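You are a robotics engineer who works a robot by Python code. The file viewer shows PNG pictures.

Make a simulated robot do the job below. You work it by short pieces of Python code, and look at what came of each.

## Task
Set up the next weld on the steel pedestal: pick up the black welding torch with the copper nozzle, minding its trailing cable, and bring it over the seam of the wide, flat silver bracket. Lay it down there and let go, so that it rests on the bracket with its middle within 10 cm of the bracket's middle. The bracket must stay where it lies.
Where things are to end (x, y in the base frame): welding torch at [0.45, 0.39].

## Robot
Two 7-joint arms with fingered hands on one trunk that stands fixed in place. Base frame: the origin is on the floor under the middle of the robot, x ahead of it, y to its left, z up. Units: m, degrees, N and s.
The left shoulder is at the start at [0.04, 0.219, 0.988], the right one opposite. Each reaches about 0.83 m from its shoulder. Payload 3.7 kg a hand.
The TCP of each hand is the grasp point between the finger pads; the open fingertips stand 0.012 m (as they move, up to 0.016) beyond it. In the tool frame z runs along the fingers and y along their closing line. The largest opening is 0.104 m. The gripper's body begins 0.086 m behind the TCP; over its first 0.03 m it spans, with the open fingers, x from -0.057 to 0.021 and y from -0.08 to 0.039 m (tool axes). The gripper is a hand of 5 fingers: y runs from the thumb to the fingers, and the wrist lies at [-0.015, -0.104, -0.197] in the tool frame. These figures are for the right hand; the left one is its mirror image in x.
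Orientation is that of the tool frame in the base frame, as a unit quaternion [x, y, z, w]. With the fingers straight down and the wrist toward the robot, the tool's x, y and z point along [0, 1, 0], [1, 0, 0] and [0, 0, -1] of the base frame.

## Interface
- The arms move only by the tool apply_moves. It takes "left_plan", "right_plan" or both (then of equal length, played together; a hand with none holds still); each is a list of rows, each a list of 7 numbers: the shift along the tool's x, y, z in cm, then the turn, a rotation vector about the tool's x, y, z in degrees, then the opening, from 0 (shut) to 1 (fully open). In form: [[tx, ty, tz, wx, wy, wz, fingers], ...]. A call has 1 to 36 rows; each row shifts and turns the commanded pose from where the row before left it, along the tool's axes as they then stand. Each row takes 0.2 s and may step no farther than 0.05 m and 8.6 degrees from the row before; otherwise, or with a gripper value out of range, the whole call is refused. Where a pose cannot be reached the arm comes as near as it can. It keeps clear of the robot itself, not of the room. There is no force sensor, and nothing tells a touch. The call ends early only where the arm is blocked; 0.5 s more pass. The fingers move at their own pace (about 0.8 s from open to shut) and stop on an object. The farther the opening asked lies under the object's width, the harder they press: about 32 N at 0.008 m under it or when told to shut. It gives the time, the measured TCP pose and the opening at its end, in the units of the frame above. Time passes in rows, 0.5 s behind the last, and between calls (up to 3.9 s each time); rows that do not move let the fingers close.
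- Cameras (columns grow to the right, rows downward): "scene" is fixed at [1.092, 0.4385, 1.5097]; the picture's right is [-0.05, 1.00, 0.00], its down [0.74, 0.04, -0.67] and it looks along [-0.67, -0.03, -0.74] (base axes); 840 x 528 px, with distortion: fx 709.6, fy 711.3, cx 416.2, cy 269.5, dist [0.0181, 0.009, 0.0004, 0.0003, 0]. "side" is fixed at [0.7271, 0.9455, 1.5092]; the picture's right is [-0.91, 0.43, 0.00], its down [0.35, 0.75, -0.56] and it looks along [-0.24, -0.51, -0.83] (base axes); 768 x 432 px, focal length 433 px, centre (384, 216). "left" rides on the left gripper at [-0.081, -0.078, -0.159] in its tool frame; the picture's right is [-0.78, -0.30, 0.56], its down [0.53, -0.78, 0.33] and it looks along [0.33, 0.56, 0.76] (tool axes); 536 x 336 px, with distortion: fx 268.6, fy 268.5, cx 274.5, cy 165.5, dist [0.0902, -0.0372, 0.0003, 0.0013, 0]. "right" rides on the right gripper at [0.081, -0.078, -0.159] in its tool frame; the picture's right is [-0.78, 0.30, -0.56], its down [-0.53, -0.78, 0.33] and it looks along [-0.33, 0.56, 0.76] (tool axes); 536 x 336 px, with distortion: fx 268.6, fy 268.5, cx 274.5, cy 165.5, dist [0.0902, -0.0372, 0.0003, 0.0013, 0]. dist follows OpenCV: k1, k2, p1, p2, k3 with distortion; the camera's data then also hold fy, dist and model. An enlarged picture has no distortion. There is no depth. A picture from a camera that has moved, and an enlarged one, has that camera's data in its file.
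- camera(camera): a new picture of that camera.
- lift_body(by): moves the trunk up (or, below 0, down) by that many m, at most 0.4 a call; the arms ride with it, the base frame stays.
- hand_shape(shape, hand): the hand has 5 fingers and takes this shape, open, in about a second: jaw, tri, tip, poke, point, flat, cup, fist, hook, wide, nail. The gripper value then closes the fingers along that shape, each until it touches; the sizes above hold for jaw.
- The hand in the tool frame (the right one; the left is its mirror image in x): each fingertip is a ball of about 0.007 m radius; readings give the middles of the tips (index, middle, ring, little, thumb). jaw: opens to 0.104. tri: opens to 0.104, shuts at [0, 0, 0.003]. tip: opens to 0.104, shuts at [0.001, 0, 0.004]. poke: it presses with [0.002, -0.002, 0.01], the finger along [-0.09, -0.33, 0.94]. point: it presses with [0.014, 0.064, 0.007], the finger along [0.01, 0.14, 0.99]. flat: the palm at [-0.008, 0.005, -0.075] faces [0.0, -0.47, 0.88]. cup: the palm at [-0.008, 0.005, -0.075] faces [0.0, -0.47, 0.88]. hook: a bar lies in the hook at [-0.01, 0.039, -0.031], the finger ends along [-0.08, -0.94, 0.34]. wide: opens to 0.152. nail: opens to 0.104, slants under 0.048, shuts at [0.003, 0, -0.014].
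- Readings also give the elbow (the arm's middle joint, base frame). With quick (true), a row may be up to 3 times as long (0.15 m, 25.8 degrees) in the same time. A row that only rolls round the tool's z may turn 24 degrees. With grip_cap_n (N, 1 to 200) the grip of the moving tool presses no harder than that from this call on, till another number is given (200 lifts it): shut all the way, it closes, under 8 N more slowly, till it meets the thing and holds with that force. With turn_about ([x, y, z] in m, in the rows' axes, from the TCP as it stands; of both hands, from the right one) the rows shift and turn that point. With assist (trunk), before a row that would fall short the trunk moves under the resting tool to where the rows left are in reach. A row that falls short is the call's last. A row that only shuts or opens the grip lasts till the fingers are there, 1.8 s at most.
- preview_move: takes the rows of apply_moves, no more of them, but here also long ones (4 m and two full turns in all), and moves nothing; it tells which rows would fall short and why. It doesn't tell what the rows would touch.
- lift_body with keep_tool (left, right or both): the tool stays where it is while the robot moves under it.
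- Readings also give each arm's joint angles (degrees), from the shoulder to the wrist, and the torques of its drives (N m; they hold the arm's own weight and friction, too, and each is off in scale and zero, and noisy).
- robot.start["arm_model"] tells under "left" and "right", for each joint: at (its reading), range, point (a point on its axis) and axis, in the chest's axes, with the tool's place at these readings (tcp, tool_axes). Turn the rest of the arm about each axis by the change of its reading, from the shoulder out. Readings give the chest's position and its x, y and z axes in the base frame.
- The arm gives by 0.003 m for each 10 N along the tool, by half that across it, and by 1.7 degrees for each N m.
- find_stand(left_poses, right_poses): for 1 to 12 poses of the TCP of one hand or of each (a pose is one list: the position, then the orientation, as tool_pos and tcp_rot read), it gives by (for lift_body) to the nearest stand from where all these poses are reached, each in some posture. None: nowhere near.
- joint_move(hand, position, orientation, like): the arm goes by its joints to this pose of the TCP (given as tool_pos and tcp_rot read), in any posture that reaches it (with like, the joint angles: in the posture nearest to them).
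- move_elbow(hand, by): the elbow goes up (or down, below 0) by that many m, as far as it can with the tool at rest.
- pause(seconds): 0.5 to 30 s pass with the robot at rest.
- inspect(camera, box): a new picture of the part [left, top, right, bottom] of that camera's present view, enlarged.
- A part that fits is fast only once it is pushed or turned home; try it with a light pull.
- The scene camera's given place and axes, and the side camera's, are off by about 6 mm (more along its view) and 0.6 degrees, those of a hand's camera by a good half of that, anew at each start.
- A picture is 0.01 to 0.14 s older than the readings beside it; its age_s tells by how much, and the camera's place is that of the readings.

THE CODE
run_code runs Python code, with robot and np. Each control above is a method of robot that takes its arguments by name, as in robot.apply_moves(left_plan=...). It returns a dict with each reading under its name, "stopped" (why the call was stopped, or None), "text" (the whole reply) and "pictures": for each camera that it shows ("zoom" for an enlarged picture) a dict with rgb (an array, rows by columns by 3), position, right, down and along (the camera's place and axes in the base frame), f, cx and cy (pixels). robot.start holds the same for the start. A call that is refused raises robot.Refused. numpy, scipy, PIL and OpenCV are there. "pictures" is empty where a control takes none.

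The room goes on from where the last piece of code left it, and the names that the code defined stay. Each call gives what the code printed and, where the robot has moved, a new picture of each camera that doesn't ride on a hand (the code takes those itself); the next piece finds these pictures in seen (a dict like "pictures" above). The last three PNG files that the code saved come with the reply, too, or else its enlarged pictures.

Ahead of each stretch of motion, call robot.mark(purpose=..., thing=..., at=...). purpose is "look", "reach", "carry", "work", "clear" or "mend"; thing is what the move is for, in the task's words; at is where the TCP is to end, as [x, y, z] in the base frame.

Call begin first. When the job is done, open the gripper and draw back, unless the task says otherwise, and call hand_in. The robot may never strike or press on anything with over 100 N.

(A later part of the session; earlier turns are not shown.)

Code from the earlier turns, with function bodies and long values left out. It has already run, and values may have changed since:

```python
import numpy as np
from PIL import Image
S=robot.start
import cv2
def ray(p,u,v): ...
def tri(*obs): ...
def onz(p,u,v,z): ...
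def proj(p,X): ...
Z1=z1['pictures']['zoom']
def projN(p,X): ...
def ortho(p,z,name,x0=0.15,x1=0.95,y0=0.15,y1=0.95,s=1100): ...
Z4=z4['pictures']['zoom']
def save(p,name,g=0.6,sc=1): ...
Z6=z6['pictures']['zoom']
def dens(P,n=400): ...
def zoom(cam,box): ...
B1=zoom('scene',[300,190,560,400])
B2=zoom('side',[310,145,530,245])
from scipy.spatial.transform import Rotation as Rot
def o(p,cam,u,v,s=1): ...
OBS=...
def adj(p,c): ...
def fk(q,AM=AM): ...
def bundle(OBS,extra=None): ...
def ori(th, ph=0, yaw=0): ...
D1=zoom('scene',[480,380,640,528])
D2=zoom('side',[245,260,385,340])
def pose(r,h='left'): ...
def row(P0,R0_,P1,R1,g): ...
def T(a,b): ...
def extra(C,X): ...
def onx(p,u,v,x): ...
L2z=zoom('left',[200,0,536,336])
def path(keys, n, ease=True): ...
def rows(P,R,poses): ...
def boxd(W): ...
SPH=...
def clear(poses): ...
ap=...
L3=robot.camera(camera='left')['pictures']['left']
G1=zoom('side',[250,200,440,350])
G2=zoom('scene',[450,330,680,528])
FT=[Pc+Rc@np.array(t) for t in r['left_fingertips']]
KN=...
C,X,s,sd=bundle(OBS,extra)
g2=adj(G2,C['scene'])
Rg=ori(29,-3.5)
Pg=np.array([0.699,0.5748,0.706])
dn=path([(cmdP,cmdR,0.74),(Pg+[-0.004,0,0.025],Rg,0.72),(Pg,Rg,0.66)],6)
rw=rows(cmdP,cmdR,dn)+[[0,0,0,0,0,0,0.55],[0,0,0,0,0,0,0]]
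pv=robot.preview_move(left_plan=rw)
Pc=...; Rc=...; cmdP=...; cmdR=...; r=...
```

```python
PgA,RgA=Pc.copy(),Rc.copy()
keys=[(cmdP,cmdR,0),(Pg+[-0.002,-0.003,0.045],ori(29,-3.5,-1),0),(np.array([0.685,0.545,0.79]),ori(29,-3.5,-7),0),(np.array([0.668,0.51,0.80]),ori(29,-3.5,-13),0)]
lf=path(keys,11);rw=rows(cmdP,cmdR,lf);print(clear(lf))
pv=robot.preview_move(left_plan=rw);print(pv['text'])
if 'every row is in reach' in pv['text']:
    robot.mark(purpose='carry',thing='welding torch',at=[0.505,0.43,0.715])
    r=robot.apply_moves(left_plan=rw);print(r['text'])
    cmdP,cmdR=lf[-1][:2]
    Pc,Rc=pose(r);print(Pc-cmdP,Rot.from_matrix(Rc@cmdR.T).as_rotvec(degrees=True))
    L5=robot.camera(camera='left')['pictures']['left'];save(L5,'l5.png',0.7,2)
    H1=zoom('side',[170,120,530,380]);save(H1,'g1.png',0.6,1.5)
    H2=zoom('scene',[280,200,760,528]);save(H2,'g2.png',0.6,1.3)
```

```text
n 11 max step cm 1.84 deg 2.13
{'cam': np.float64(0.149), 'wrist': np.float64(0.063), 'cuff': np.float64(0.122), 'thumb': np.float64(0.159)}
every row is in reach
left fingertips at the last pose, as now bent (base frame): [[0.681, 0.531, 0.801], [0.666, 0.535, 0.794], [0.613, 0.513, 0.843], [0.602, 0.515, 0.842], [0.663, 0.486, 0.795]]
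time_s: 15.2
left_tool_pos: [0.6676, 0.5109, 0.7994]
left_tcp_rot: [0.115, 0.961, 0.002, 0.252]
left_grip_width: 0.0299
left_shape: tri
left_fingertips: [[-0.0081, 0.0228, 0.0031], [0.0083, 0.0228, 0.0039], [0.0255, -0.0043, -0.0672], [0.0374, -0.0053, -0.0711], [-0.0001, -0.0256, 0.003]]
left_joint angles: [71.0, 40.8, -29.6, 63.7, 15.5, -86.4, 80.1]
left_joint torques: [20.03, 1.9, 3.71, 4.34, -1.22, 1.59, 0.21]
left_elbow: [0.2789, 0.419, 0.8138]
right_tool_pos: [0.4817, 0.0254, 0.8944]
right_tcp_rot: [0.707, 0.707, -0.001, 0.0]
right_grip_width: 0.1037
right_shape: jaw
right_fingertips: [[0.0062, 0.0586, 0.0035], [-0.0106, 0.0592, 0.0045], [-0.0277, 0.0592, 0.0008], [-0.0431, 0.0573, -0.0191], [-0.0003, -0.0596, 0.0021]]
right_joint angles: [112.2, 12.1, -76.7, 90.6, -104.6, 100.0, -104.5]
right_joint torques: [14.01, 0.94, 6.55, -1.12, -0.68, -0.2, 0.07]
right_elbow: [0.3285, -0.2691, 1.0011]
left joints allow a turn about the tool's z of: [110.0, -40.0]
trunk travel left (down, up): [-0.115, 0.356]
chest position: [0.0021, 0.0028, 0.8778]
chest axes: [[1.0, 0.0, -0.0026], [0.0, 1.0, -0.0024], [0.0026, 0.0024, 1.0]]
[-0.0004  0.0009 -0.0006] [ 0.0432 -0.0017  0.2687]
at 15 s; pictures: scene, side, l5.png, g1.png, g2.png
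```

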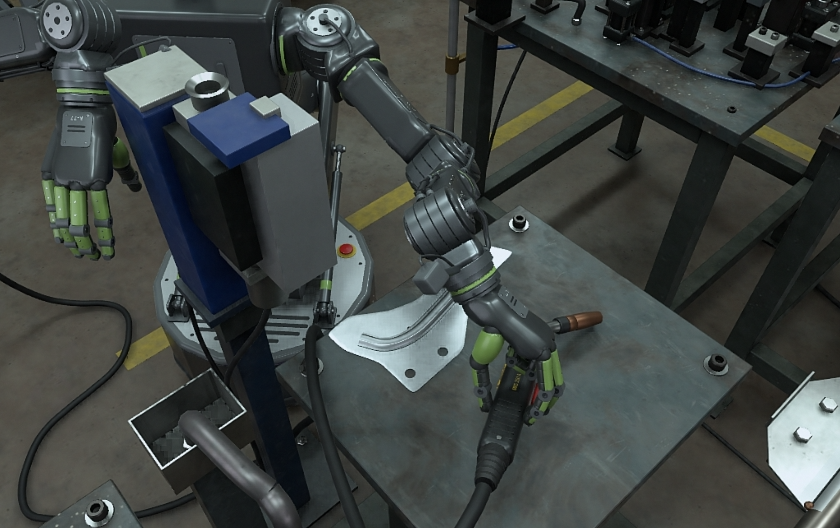

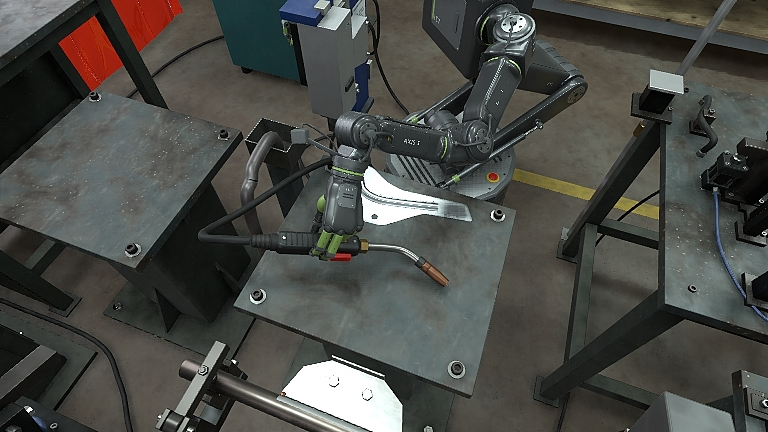

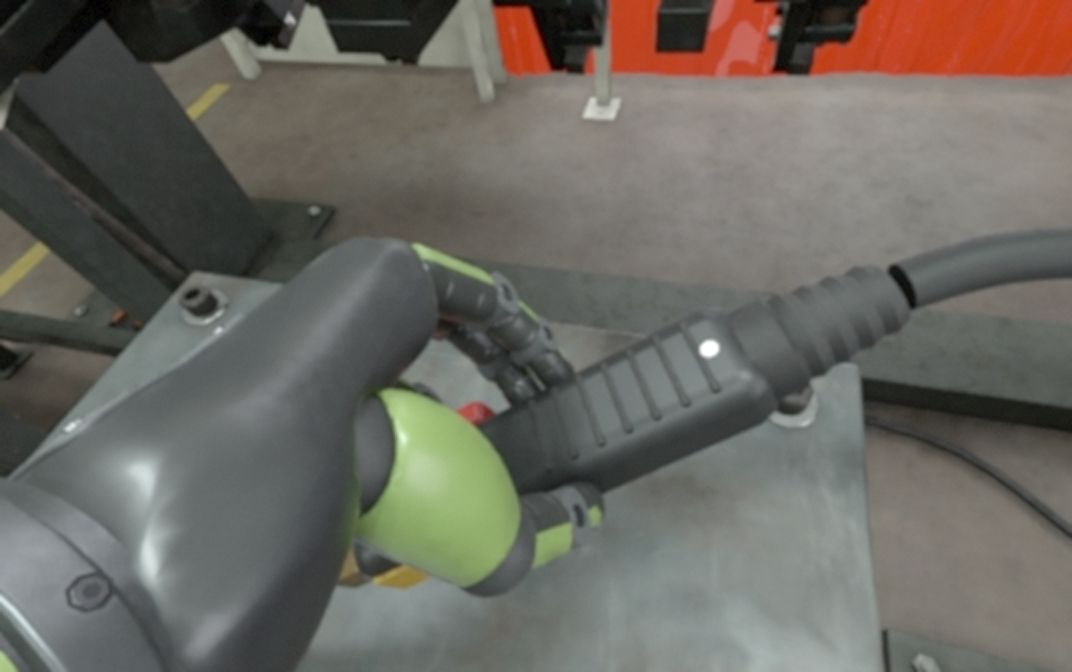

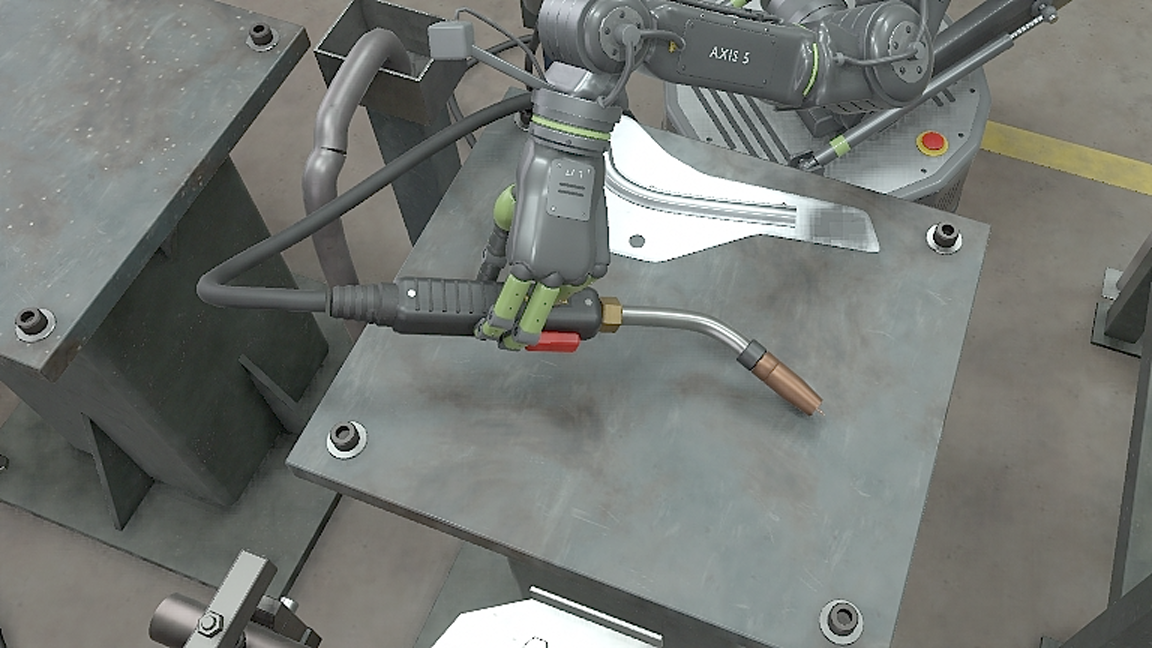

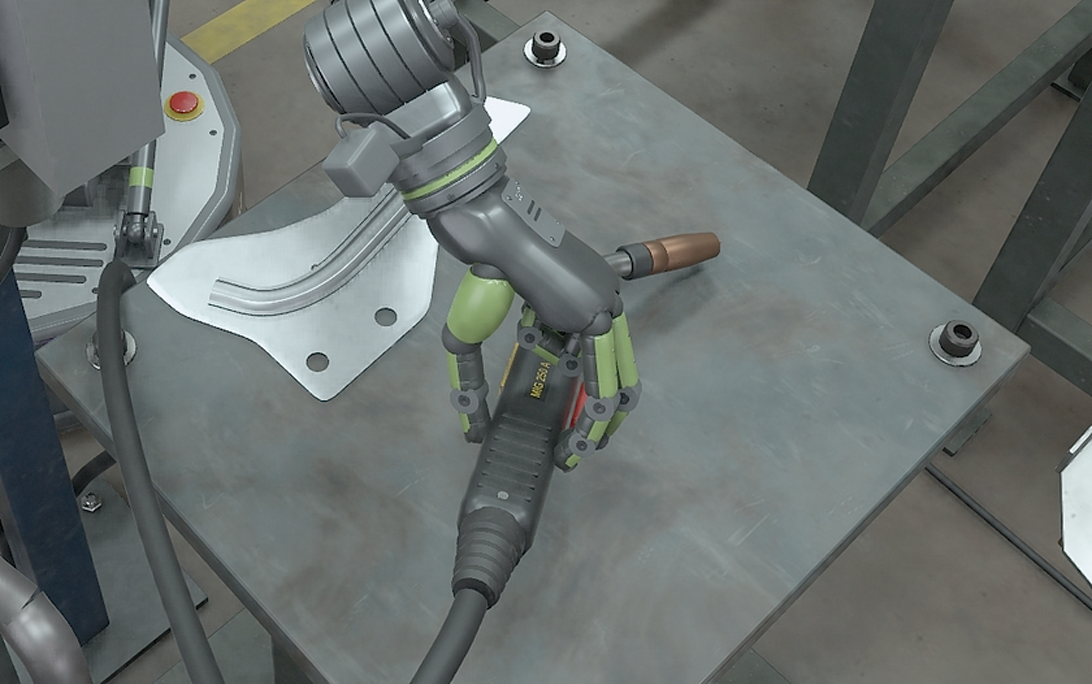

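```python
def TT(ps,a,sa,pc,b,sb): return tri((adj(ps,C['side']),a[0]/sa,a[1]/sa),(adj(pc,C['scene']),b[0]/sb,b[1]/sb))
print('screw2',TT(H1,(412,293),1.5,H2,(502,495),1.3))
print('tip',TT(H1,(822,412),1.5,H2,(724,243),1.3))
print('collar',TT(H1,(751,355),1.5,H2,(637,260),1.3))
print('rear',TT(H1,(330,300),1.5,H2,(473,595),1.3))
I1=zoom('side',[380,230,480,300]);save(I1,'i1.png',0.6,1.5)
I2=zoom('scene',[530,280,640,360]);save(I2,'i2.png',0.6,1.3)
print(S['left_joint torques'])
```

```text
screw2 (array([0.7197, 0.4942, 0.8286]), [0.0001, 0.0001])
tip (array([0.4493, 0.661 , 0.7023]), [0.0015, 0.0015])
collar (array([0.4822, 0.5971, 0.7201]), [0.0003, 0.0003])
rear (array([0.7762, 0.4786, 0.8339]), [0.0004, 0.0004])
[4.14, 7.6, 5.44, -2.35, -0.22, 0.92, 0.19]
at 15 s; pictures: i1.png, i2.png
```

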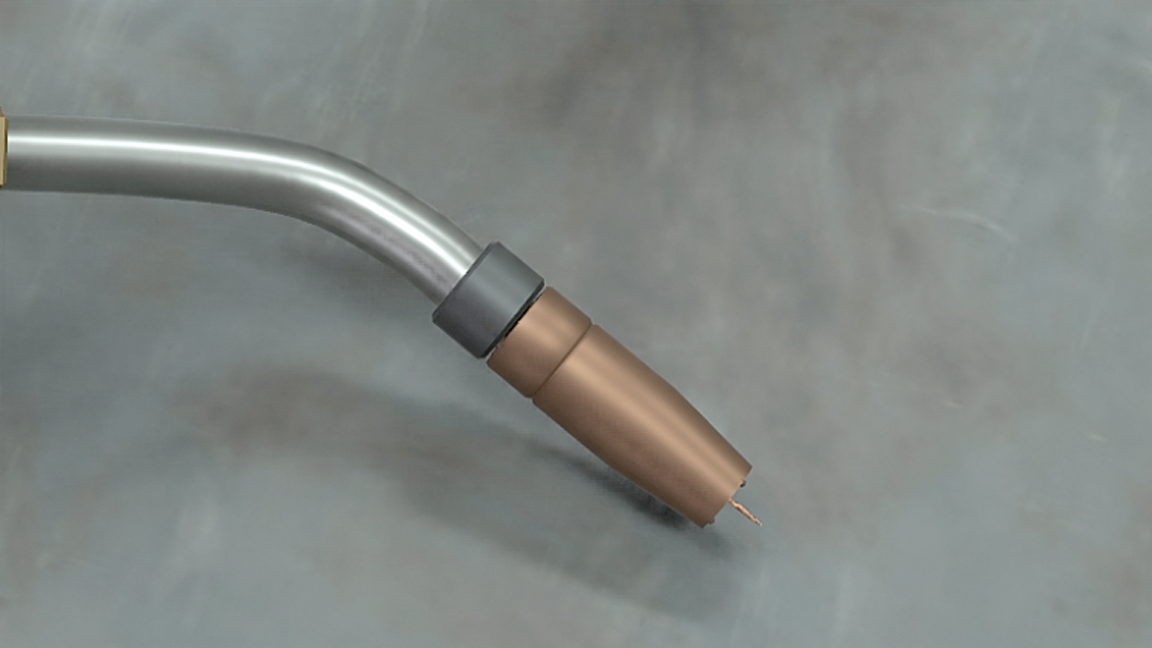

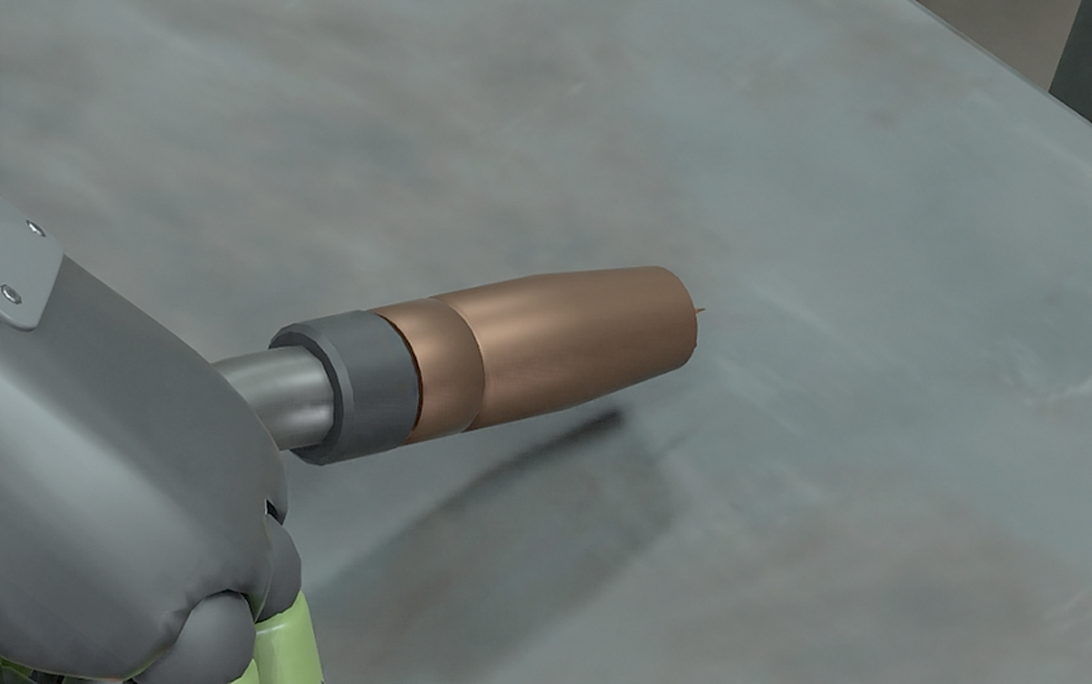

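```python
print('wire tip',TT(I1,(761,524),1.5,I2,(704,310),1.3))
print('nozzle end ctr',TT(I1,(729,497),1.5,I2,(672,316),1.3))
print('collar ctr',TT(I1,(489,300),1.5,I2,(345,390),1.3))
b1=adj(B1,C['scene']);b2=adj(B2,C['side'])
outl=[(250,541),(330,474),(470,455),(578,412),(832,208),(937,233),(786,395),(753,598),(568,758),(440,652),(310,603)]
BR=np.array([onz(b1,u/1.5,v/1.5,0.685) for u,v in outl]);print(BR[:,:2])
M=cv2.moments(BR[:,:2].astype('f4')*1000);print('centroid',M['m10']/M['m00'],M['m01']/M['m00'],cv2.minAreaRect(BR[:,:2].astype('f4')*1000))
rib=[(367,563),(440,582),(520,568),(590,515),(690,415),(782,313)]
RB=np.array([onz(b1,u/1.5,v/1.5,0.688) for u,v in rib]);print(RB[:,:2])
for k,a,b in [('edge1',(673,366),(757,305)),('edge2',(669,408),(806,328)),('top',(671,381),(779,304))]:
    print(k,tri((b2,a[0]/1.5,a[1]/1.5),(b1,b[0]/1.5,b[1]/1.5)))
# cable now
cs=np.array([(328,300),(270,298),(215,295),(207,283),(240,262),(300,230),(380,180),(450,135),(500,110),(528,101)])/1.5
cc=np.array([(205,680),(180,610),(150,520),(125,440),(112,360),(110,295),(118,265),(130,280)])/1.3
dc=dens(cc);h1=adj(H1,C['side']);h2=adj(H2,C['scene'])
for q in dens(cs,12)[6:]:
    print(min([tri((h1,*q),(h2,*d)) for d in dc],key=lambda x:x[1][0]))
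print('pipe',tri((adj(Z1,C['side']),316/1.5,117/1.5),(adj(Z6,C['scene']),425/1.5,735/1.5)))
print('bin',tri((adj(Z4,C['side']),205,329),(adj(Z6,C['scene']),389/1.5,615/1.5)),tri((adj(Z4,C['side']),115,303),(adj(Z6,C['scene']),264/1.5,700/1.5)))
```

```text
wire tip (array([0.4452, 0.6618, 0.6961]), [0.0005, 0.0005])
nozzle end ctr (array([0.4502, 0.6549, 0.7006]), [0.0007, 0.0007])
collar ctr (array([0.4804, 0.5958, 0.7158]), [0.0007, 0.0007])
[[0.4903 0.2679]
 [0.4565 0.2946]
 [0.4442 0.3484]
 [0.4203 0.3895]
 [0.3029 0.491 ]
 [0.3152 0.5351]
 [0.4071 0.472 ]
 [0.5067 0.4601]
 [0.5799 0.3949]
 [0.5371 0.3451]
 [0.5177 0.2944]]
centroid 455.80482249834034 404.7532829731625 ((426.67706298828125, 426.23651123046875), (156.9871063232422, 311.37579345703125), 48.336456298828125)
[[0.5004 0.3141]
 [0.5077 0.3425]
 [0.4997 0.3721]
 [0.4733 0.3971]
 [0.4219 0.434 ]
 [0.3662 0.47  ]]
edge1 (array([0.3594, 0.4598, 0.685 ]), [0.0003, 0.0003])
edge2 (array([0.3725, 0.4799, 0.6866]), [0.0, 0.0])
top (array([0.3656, 0.4691, 0.6913]), [0.0012, 0.0012])
(array([0.7576, 0.33  , 0.7465]), [0.0001, 0.0001])
(array([0.7195, 0.3131, 0.7401]), [0.0, 0.0])
(array([0.68  , 0.2956, 0.7347]), [0.0, 0.0])
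(array([0.6388, 0.2786, 0.7297]), [0.0001, 0.0001])
(array([0.5952, 0.2654, 0.7254]), [0.0001, 0.0001])
(array([0.5488, 0.2533, 0.7123]), [0.0001, 0.0001])
pipe (array([0.7394, 0.2341, 0.7102]), [0.0013, 0.0013])
bin (array([0.6375, 0.1843, 0.7134]), [0.0003, 0.0003]) (array([0.7202, 0.1013, 0.7139]), [0.0001, 0.0001])
at 15 s; pictures: none, as the robot has not moved
```

```python
J1=zoom('side',[275,112,345,160]);save(J1,'i1.png',0.6,1.5)
J2=zoom('scene',[400,235,490,310]);save(J2,'i2.png',0.6,1.3)
W,e=TT(H1,(451,40),1.5,H2,(361,162),1.3);print('housing',W,e,Rc.T@(W-Pc))
def plan_img(cands,name):
    s=1300;x1,y1=0.9,0.8
    im=np.full((int(0.75*s),int(0.75*s),3),255,'u1')
    px=lambda p:(int((y1-p[1])*s),int((x1-p[0])*s))
    def poly(P,c,t=1,cl=True): cv2.polylines(im,[np.array([px(p) for p in P])],cl,c,t)
    poly([(0.202,0.553),(0.513,0.861),(0.862,0.508),(0.552,0.2)],(0,0,0))
    poly(BR,(100,100,100),2);poly(RB,(190,190,190),int(0.02*s),False)
    for b in [(0.253,0.549),(0.55,0.255),(0.809,0.511)]: cv2.circle(im,px(b),int(0.011*s),(0,0,0),-1)
    poly([(0.519,0.30),(0.43,0.21),(0.48,0.155),(0.57,0.247)],(0,0,255),2)
    cv2.circle(im,px((0.45,0.39)),int(0.1*s),(0,180,0),1);cv2.circle(im,px((0.45,0.39)),3,(0,180,0),-1)
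    for (G,yaw,th),c in zip(cands,[(255,0,0),(200,0,200),(0,150,200)]):
        a=np.array([-np.cos(np.radians(yaw)),-np.sin(np.radians(yaw))]);b=np.array([a[1],-a[0]]);f=lambda u,v:np.array(G)+u*a+v*b
        poly([f(-0.07,-0.02),f(0.087,-0.02),f(0.087,0.02),f(-0.07,0.02)],c,2)
        poly([f(-0.2,0),f(0.18,0),f(0.214,0.035),f(0.266,0.085)],c,3,False)
        cv2.circle(im,px(f(0.076,0.035)),4,c,-1);cv2.circle(im,px(f(0.06,0.01)),4,c,1)
        cam=np.r_[G,0]+ori(th,-3.5,yaw)@HOUS;cv2.circle(im,px(cam),int(0.022*s),c,1)
    Image.fromarray(im).save(name)
HOUS=Rc.T@(W-Pc)
plan_img([((0.505,0.398),-22,32)],'plan.png')
```

```text
housing [0.6374 0.4177 0.986 ] [0.0003, 0.0003] [-0.0853 -0.0858 -0.1725]
at 15 s; pictures: i1.png, i2.png, plan.png
```

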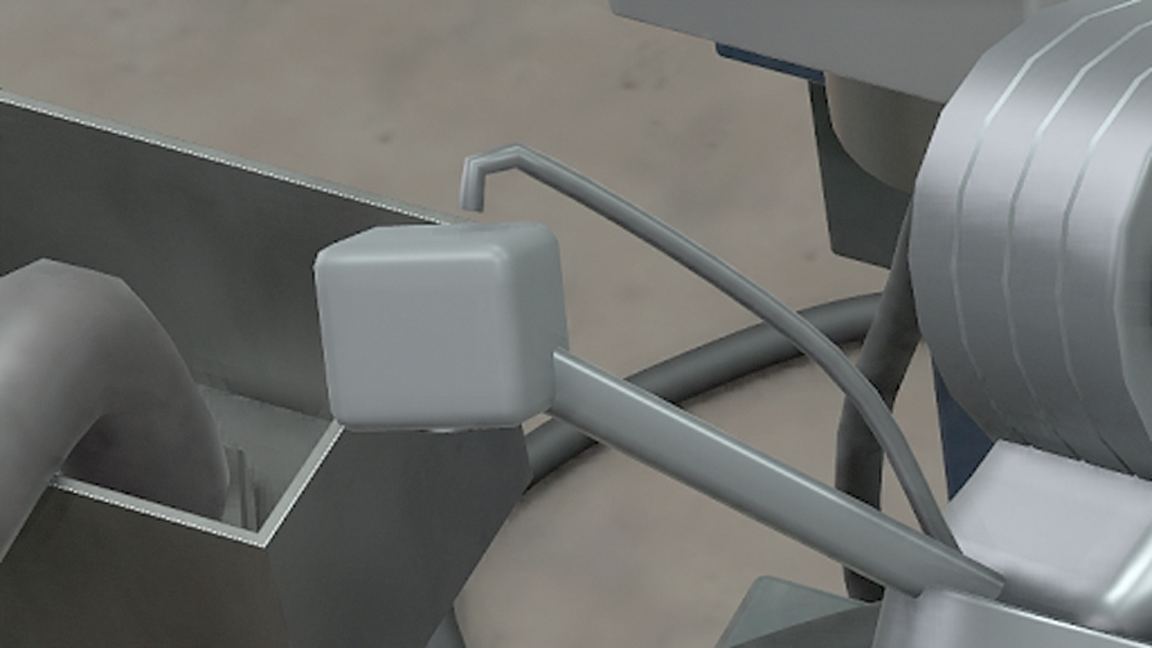

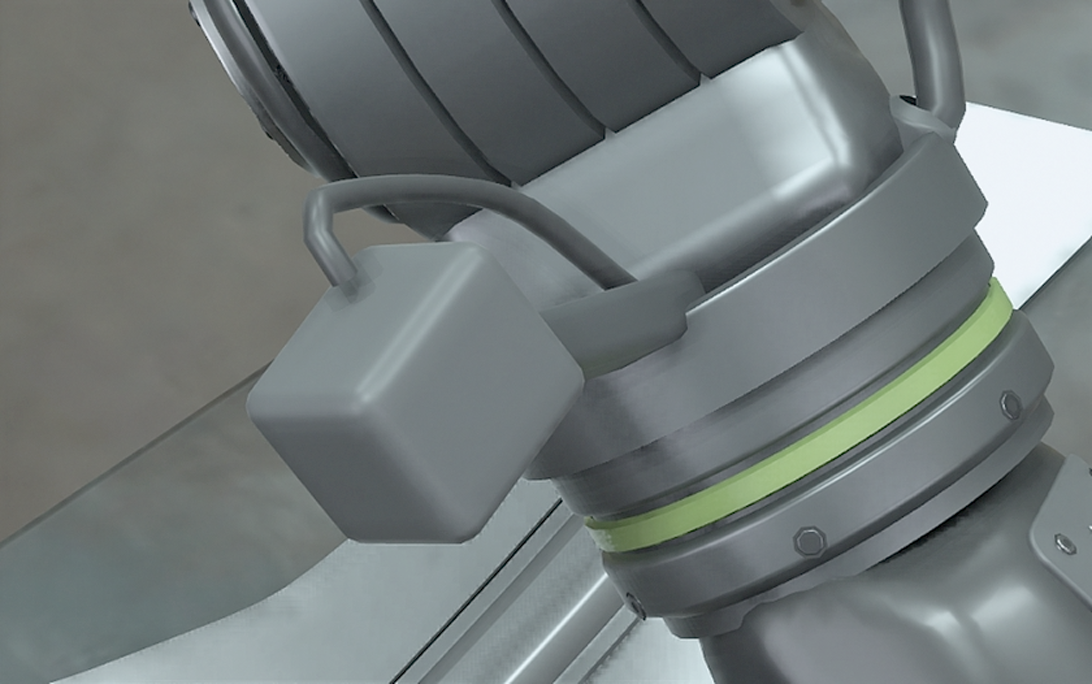

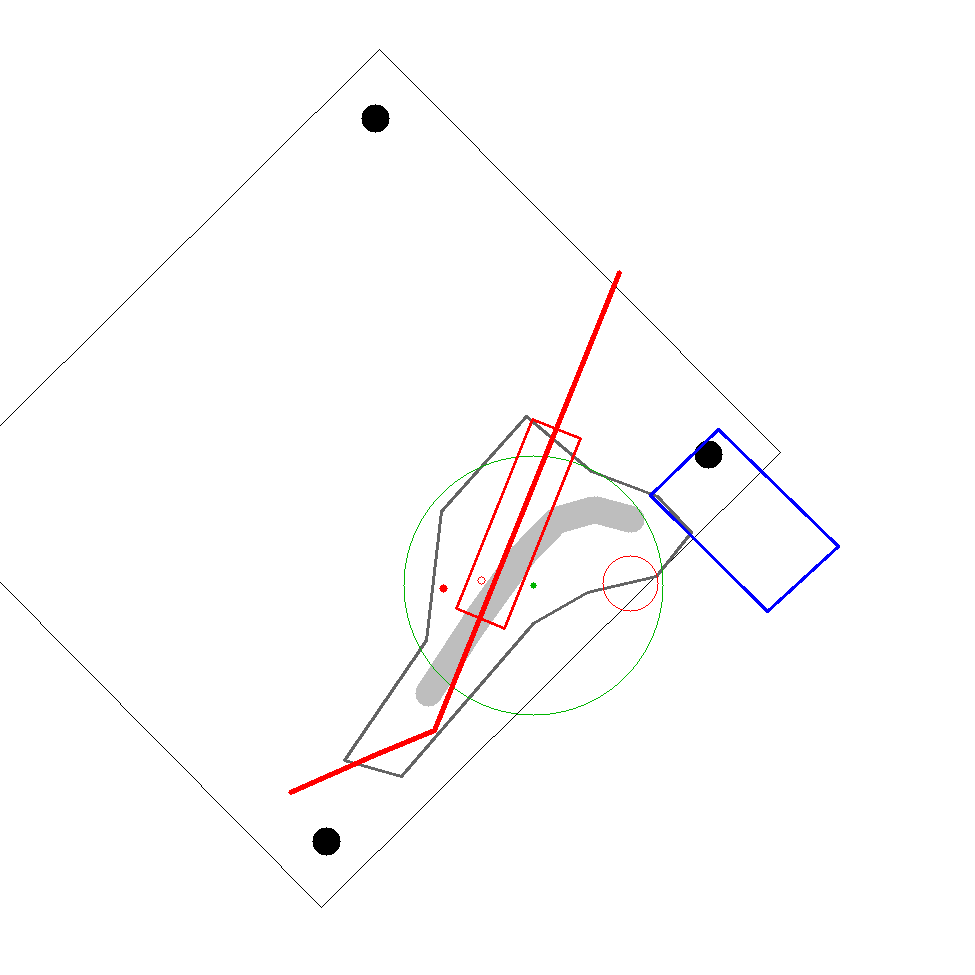

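```python
SPH['cam']=(list(HOUS),0.022)
keys=[(cmdP,cmdR,0),(np.array([0.58,0.462,0.818]),ori(29,-3.5,-17),0),(np.array([0.52,0.425,0.82]),ori(29.5,-3,-20),0),(np.array([0.502,0.396,0.815]),ori(30,-2.5,-21),0)]
cr=path(keys,16);rw=rows(cmdP,cmdR,cr);print(clear(cr))
noz=Rc.T@(np.array([0.4502,0.6549,0.7006])-Pc)
print(np.array([p+q@noz for p,q,g in cr])[::3])
pv=robot.preview_move(left_plan=rw);print(pv['text'])
if 'every row is in reach' in pv['text'] and min(clear(cr).values())>0.018:
    robot.mark(purpose='carry',thing='welding torch',at=[0.502,0.394,0.715])
    r=robot.apply_moves(left_plan=rw);print(r['text'])
    cmdP,cmdR=cr[-1][:2]
    Pc,Rc=pose(r);print(Pc-cmdP,Rot.from_matrix(Rc@cmdR.T).as_rotvec(degrees=True))
    L5=robot.camera(camera='left')['pictures']['left'];save(L5,'l5.png',0.7,2)
    H1=zoom('side',[190,70,540,300]);save(H1,'g1.png',0.6,1.5)
    H2=zoom('scene',[150,170,660,528]);save(H2,'g2.png',0.6,1.3)
```

```text
n 16 max step cm 1.8 deg 0.78
{'cam': np.float64(0.021), 'wrist': np.float64(0.044), 'cuff': np.float64(0.072), 'thumb': np.float64(0.048)}
[[0.4468 0.6532 0.7026]
 [0.4223 0.6434 0.7102]
 [0.3859 0.6274 0.7179]
 [0.3456 0.6091 0.719 ]
 [0.3184 0.5879 0.7168]
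 [0.3087 0.5676 0.7103]]
every row is in reach
left fingertips at the last pose, as now bent (base frame): [[0.517, 0.414, 0.817], [0.505, 0.42, 0.808], [0.448, 0.41, 0.859], [0.436, 0.414, 0.858], [0.494, 0.372, 0.811]]
time_s: 19.1
left_tool_pos: [0.5002, 0.3955, 0.8139]
left_tcp_rot: [0.182, 0.949, -0.026, 0.255]
left_grip_width: 0.0288
left_shape: tri
left_fingertips: [[-0.0092, 0.0238, 0.0041], [0.0091, 0.0246, 0.0038], [0.0255, -0.0043, -0.0672], [0.0374, -0.0053, -0.0711], [0.0008, -0.0247, 0.0026]]
left_joint angles: [51.8, 57.3, -20.6, 118.4, 34.3, -112.2, 96.8]
left_joint torques: [12.92, 5.22, 5.93, 0.91, -1.49, 1.22, 0.36]
left_elbow: [0.1924, 0.4826, 0.788]
right_tool_pos: [0.4816, 0.0253, 0.8943]
right_tcp_rot: [0.707, 0.707, -0.002, -0.001]
right_grip_width: 0.1037
right_shape: jaw
right_fingertips: [[0.0062, 0.0586, 0.0035], [-0.0106, 0.0592, 0.0045], [-0.0277, 0.0592, 0.0008], [-0.0431, 0.0573, -0.0191], [-0.0003, -0.0596, 0.0021]]
right_joint angles: [111.8, 12.2, -76.9, 90.8, -104.9, 99.7, -104.3]
right_joint torques: [14.66, 0.89, 6.31, -1.46, -0.68, -0.17, 0.08]
right_elbow: [0.3312, -0.267, 1.0034]
left joints allow a turn about the tool's z of: [70.0, -70.0]
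trunk travel left (down, up): [-0.115, 0.356]
chest position: [0.0013, 0.0018, 0.8828]
chest axes: [[1.0, 0.0, -0.0017], [0.0, 1.0, -0.0022], [0.0017, 0.0022, 1.0]]
[-0.0018 -0.0005 -0.0011] [ 0.1306  0.3594 -0.037 ]
at 19 s; pictures: scene, side, l5.png, g1.png, g2.png
```

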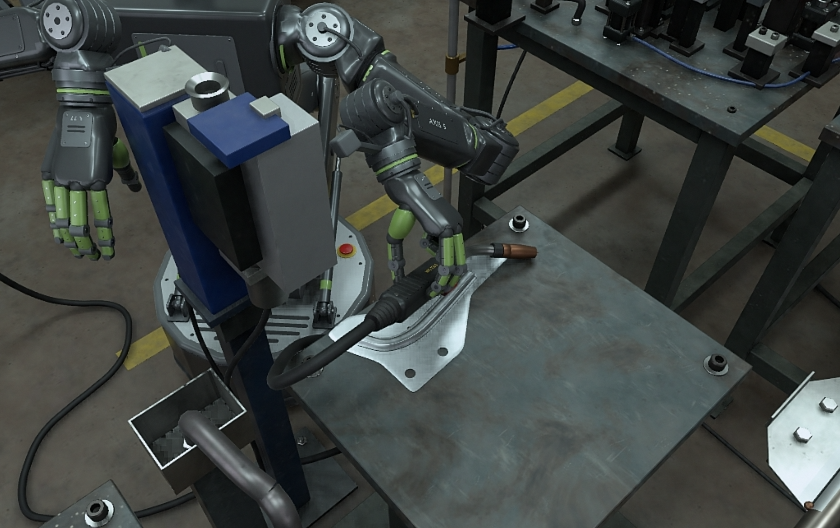

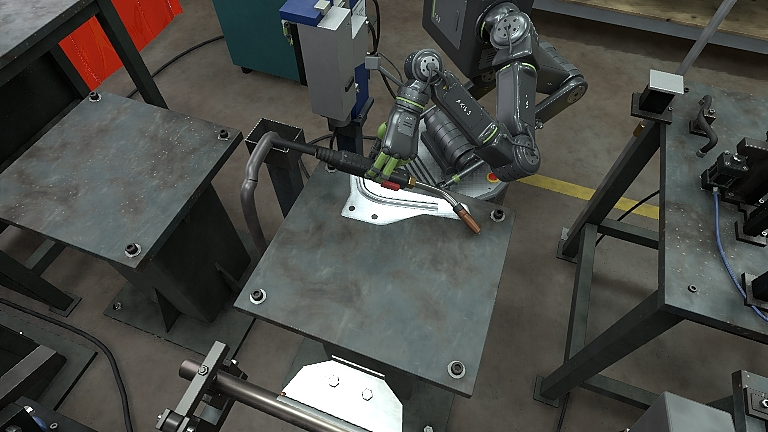

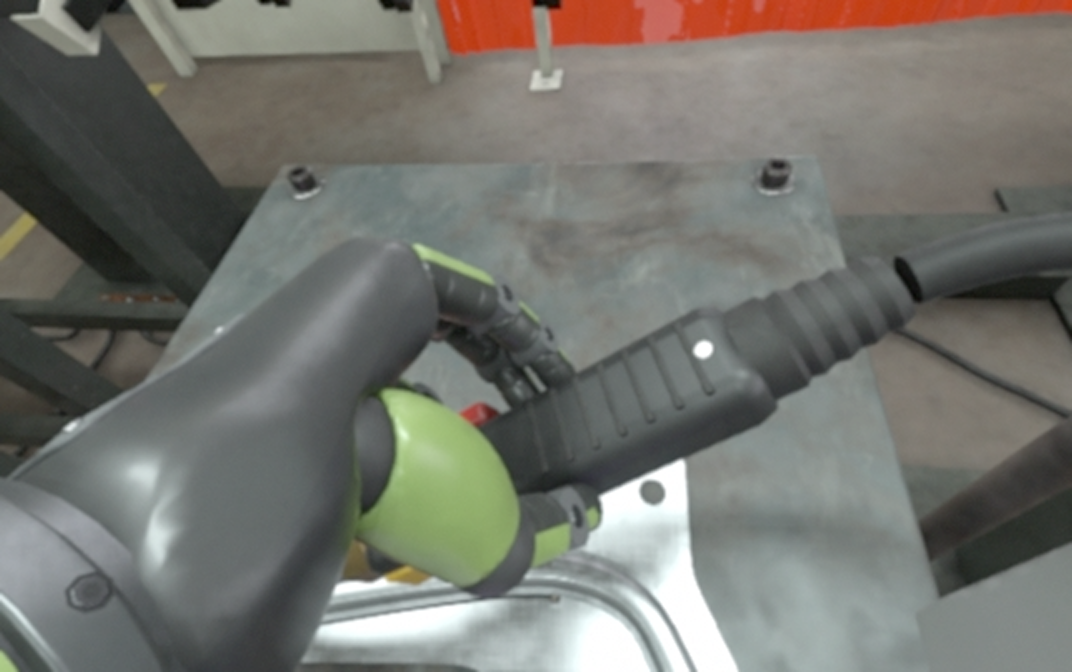

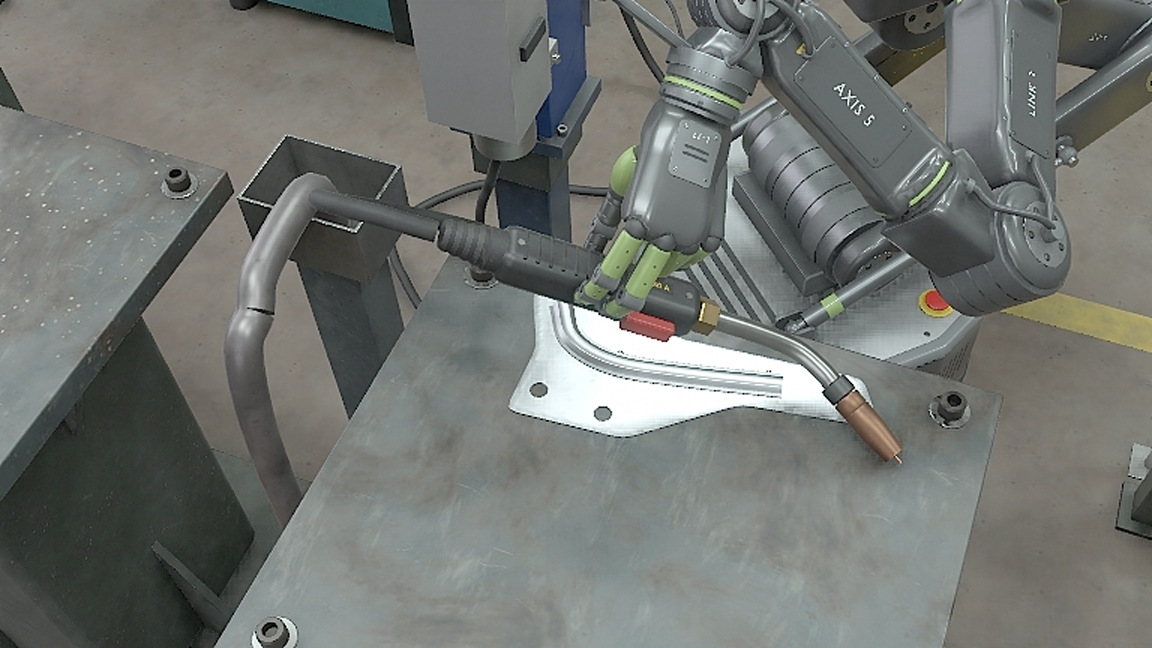

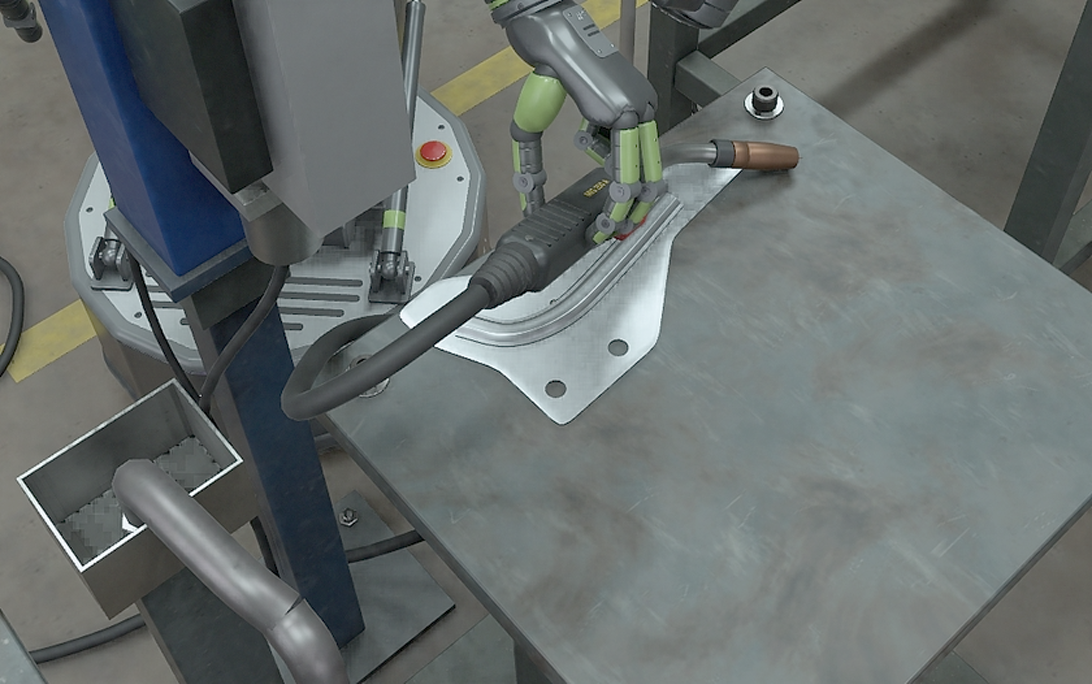

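```python
print('screw2',TT(H1,(523,243),1.5,H2,(527,244),1.3))
print('tip',TT(H1,(901,464),1.5,H2,(801,158),1.3))
print('collar',TT(H1,(838,390),1.5,H2,(722,153),1.3))
print('rear',TT(H1,(438,232),1.5,H2,(482,296),1.3))
print('holes',TT(H1,(539,390),1.5,H2,(555,389),1.3),TT(H1,(602,414),1.5,H2,(618,347),1.3),X['hole1'],X['hole2'])
J1=zoom('side',[255,115,425,210]);save(J1,'i1.png',0.5,1.5)
J2=zoom('scene',[250,270,430,410]);save(J2,'i2.png',0.5,1.4)
J3=zoom('scene',[440,215,560,290]);save(J3,'i3.png',0.6,1.3)
```

```text
screw2 (array([0.5464, 0.3712, 0.8441]), [0.0014, 0.0014])
tip (array([0.3174, 0.5768, 0.6879]), [0.0003, 0.0003])
collar (array([0.3402, 0.509 , 0.7152]), [0.0002, 0.0002])
rear (array([0.6016, 0.3492, 0.8599]), [0.0008, 0.0008])
holes (array([0.5503, 0.388 , 0.684 ]), [0.0, 0.0]) (array([0.5126, 0.4322, 0.6853]), [0.0004, 0.0004]) [0.5506 0.3885 0.6851] [0.5122 0.4326 0.6852]
at 19 s; pictures: i1.png, i2.png, i3.png
```

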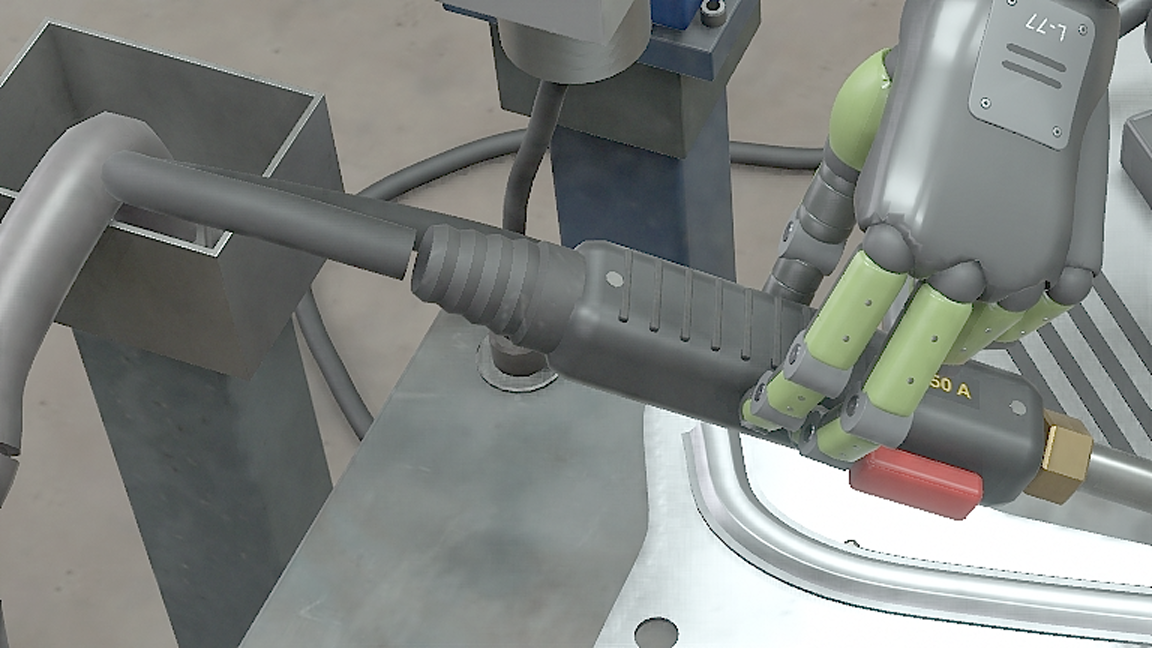

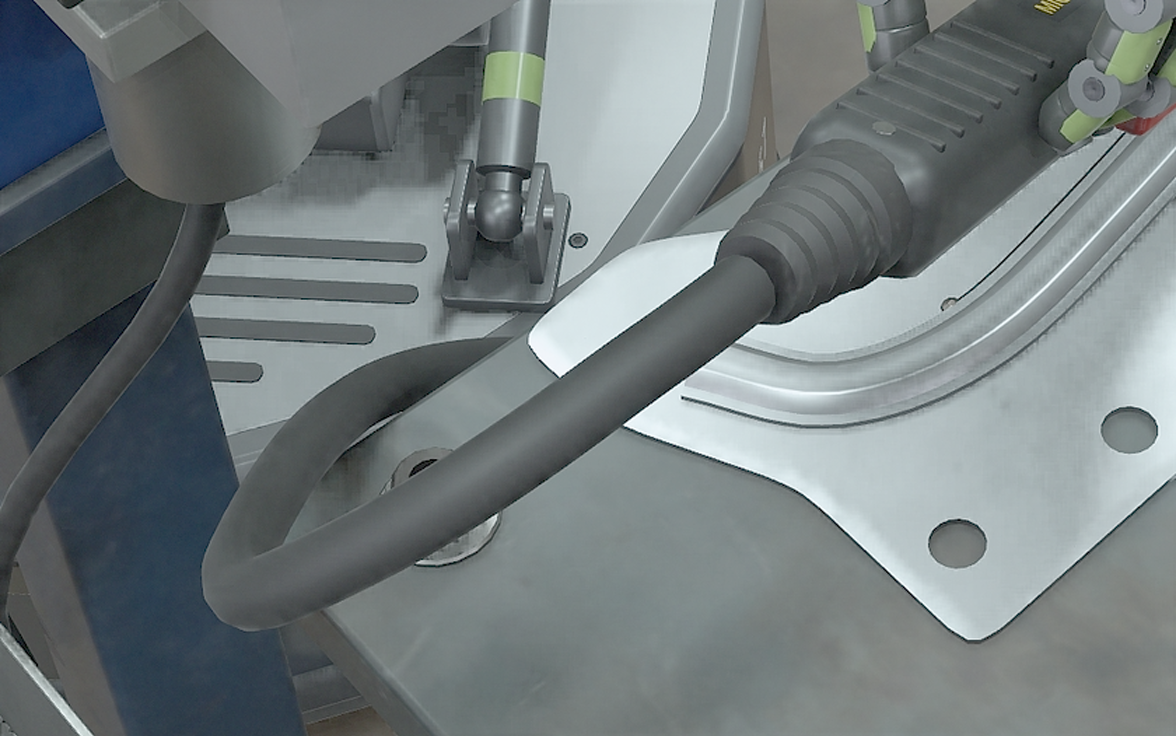

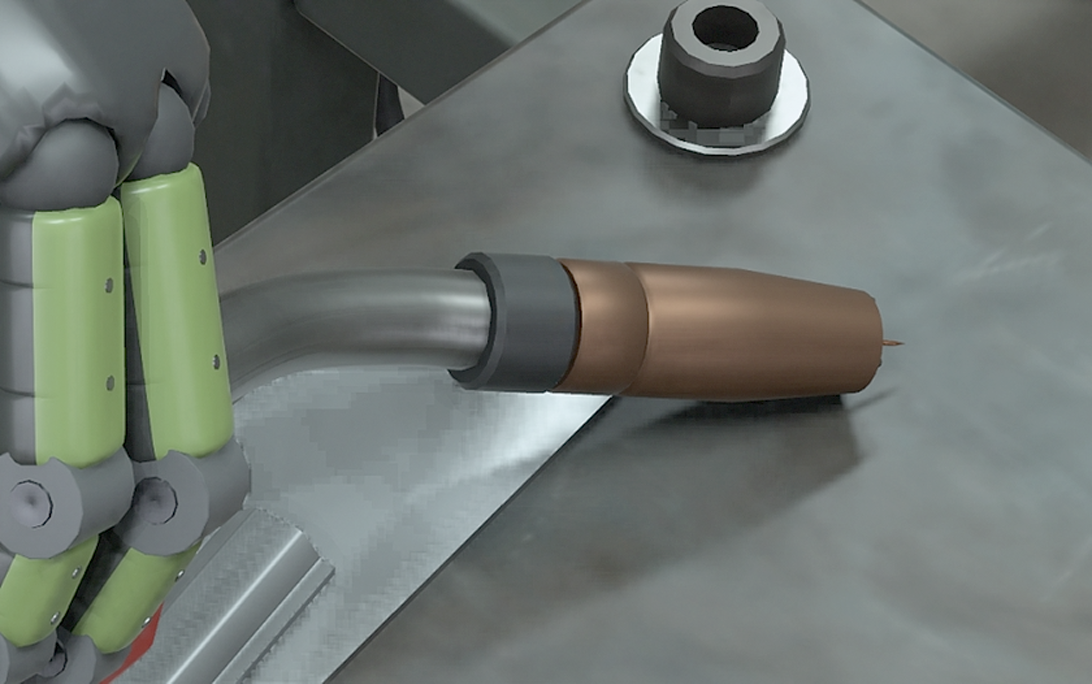

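```python
Pp=np.array([0.508,0.391,0.716]);Rp=ori(30.5,-3.5,-21)
keys=[(cmdP,cmdR,0),(np.array([0.506,0.393,0.76]),ori(30.3,-3,-21),0),(Pp,Rp,0)]
lo=path(keys,12);rw=rows(cmdP,cmdR,lo);print(clear(lo))
pv=robot.preview_move(left_plan=rw);print(pv['text'])
if 'every row is in reach' in pv['text'] and min(clear(lo).values())>0.012:
    robot.mark(purpose='carry',thing='welding torch',at=[float(v) for v in Pp])
    r=robot.apply_moves(left_plan=rw);print(r['text'])
    cmdP,cmdR=lo[-1][:2]
    Pc,Rc=pose(r);print(Pc-cmdP,Rot.from_matrix(Rc@cmdR.T).as_rotvec(degrees=True))
    L5=robot.camera(camera='left')['pictures']['left'];save(L5,'l5.png',0.7,2)
    H1=zoom('side',[240,110,520,270]);save(H1,'g1.png',0.6,1.5)
    H2=zoom('scene',[210,190,570,450]);save(H2,'g2.png',0.6,1.4)
```

```text
n 12 max step cm 1.12 deg 0.13
{'cam': np.float64(0.014), 'wrist': np.float64(0.065), 'cuff': np.float64(0.07), 'thumb': np.float64(0.046)}
every row is in reach
left fingertips at the last pose, as now bent (base frame): [[0.524, 0.409, 0.718], [0.51, 0.416, 0.709], [0.453, 0.405, 0.76], [0.441, 0.408, 0.758], [0.499, 0.368, 0.711]]
time_s: 21.9
left_tool_pos: [0.5075, 0.3914, 0.7184]
left_tcp_rot: [0.184, 0.947, -0.018, 0.261]
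left_grip_width: 0.0278
left_shape: tri
left_fingertips: [[-0.0092, 0.0238, 0.0041], [0.0092, 0.0231, 0.0027], [0.0255, -0.0043, -0.0672], [0.0374, -0.0053, -0.0711], [0.0008, -0.0253, 0.0029]]
left_joint angles: [36.1, 61.2, -25.0, 120.7, 27.4, -97.9, 107.0]
left_joint torques: [7.7, 5.78, 3.78, 0.7, -0.32, 0.16, 0.32]
left_elbow: [0.1466, 0.4942, 0.7649]
right_tool_pos: [0.4815, 0.0251, 0.8945]
right_tcp_rot: [0.707, 0.707, -0.001, 0.0]
right_grip_width: 0.1037
right_shape: jaw
right_fingertips: [[0.0062, 0.0586, 0.0035], [-0.0106, 0.0592, 0.0045], [-0.0277, 0.0592, 0.0008], [-0.0431, 0.0573, -0.0191], [-0.0003, -0.0596, 0.0021]]
right_joint angles: [111.7, 12.2, -77.0, 90.8, -104.9, 99.7, -104.3]
right_joint torques: [13.9, 0.74, 6.41, -1.99, -0.66, -0.16, 0.02]
right_elbow: [0.3312, -0.267, 1.0034]
left joints allow a turn about the tool's z of: [360.0, -70.0]
trunk travel left (down, up): [-0.119, 0.352]
chest position: [0.0008, 0.0013, 0.8832]
chest axes: [[1.0, 0.0, -0.001], [0.0, 1.0, -0.0016], [0.001, 0.0016, 1.0]]
[-0.0005  0.0004  0.0024] [ 0.1744  0.2998 -0.0116]
at 22 s; pictures: scene, side, l5.png, g1.png, g2.png
```

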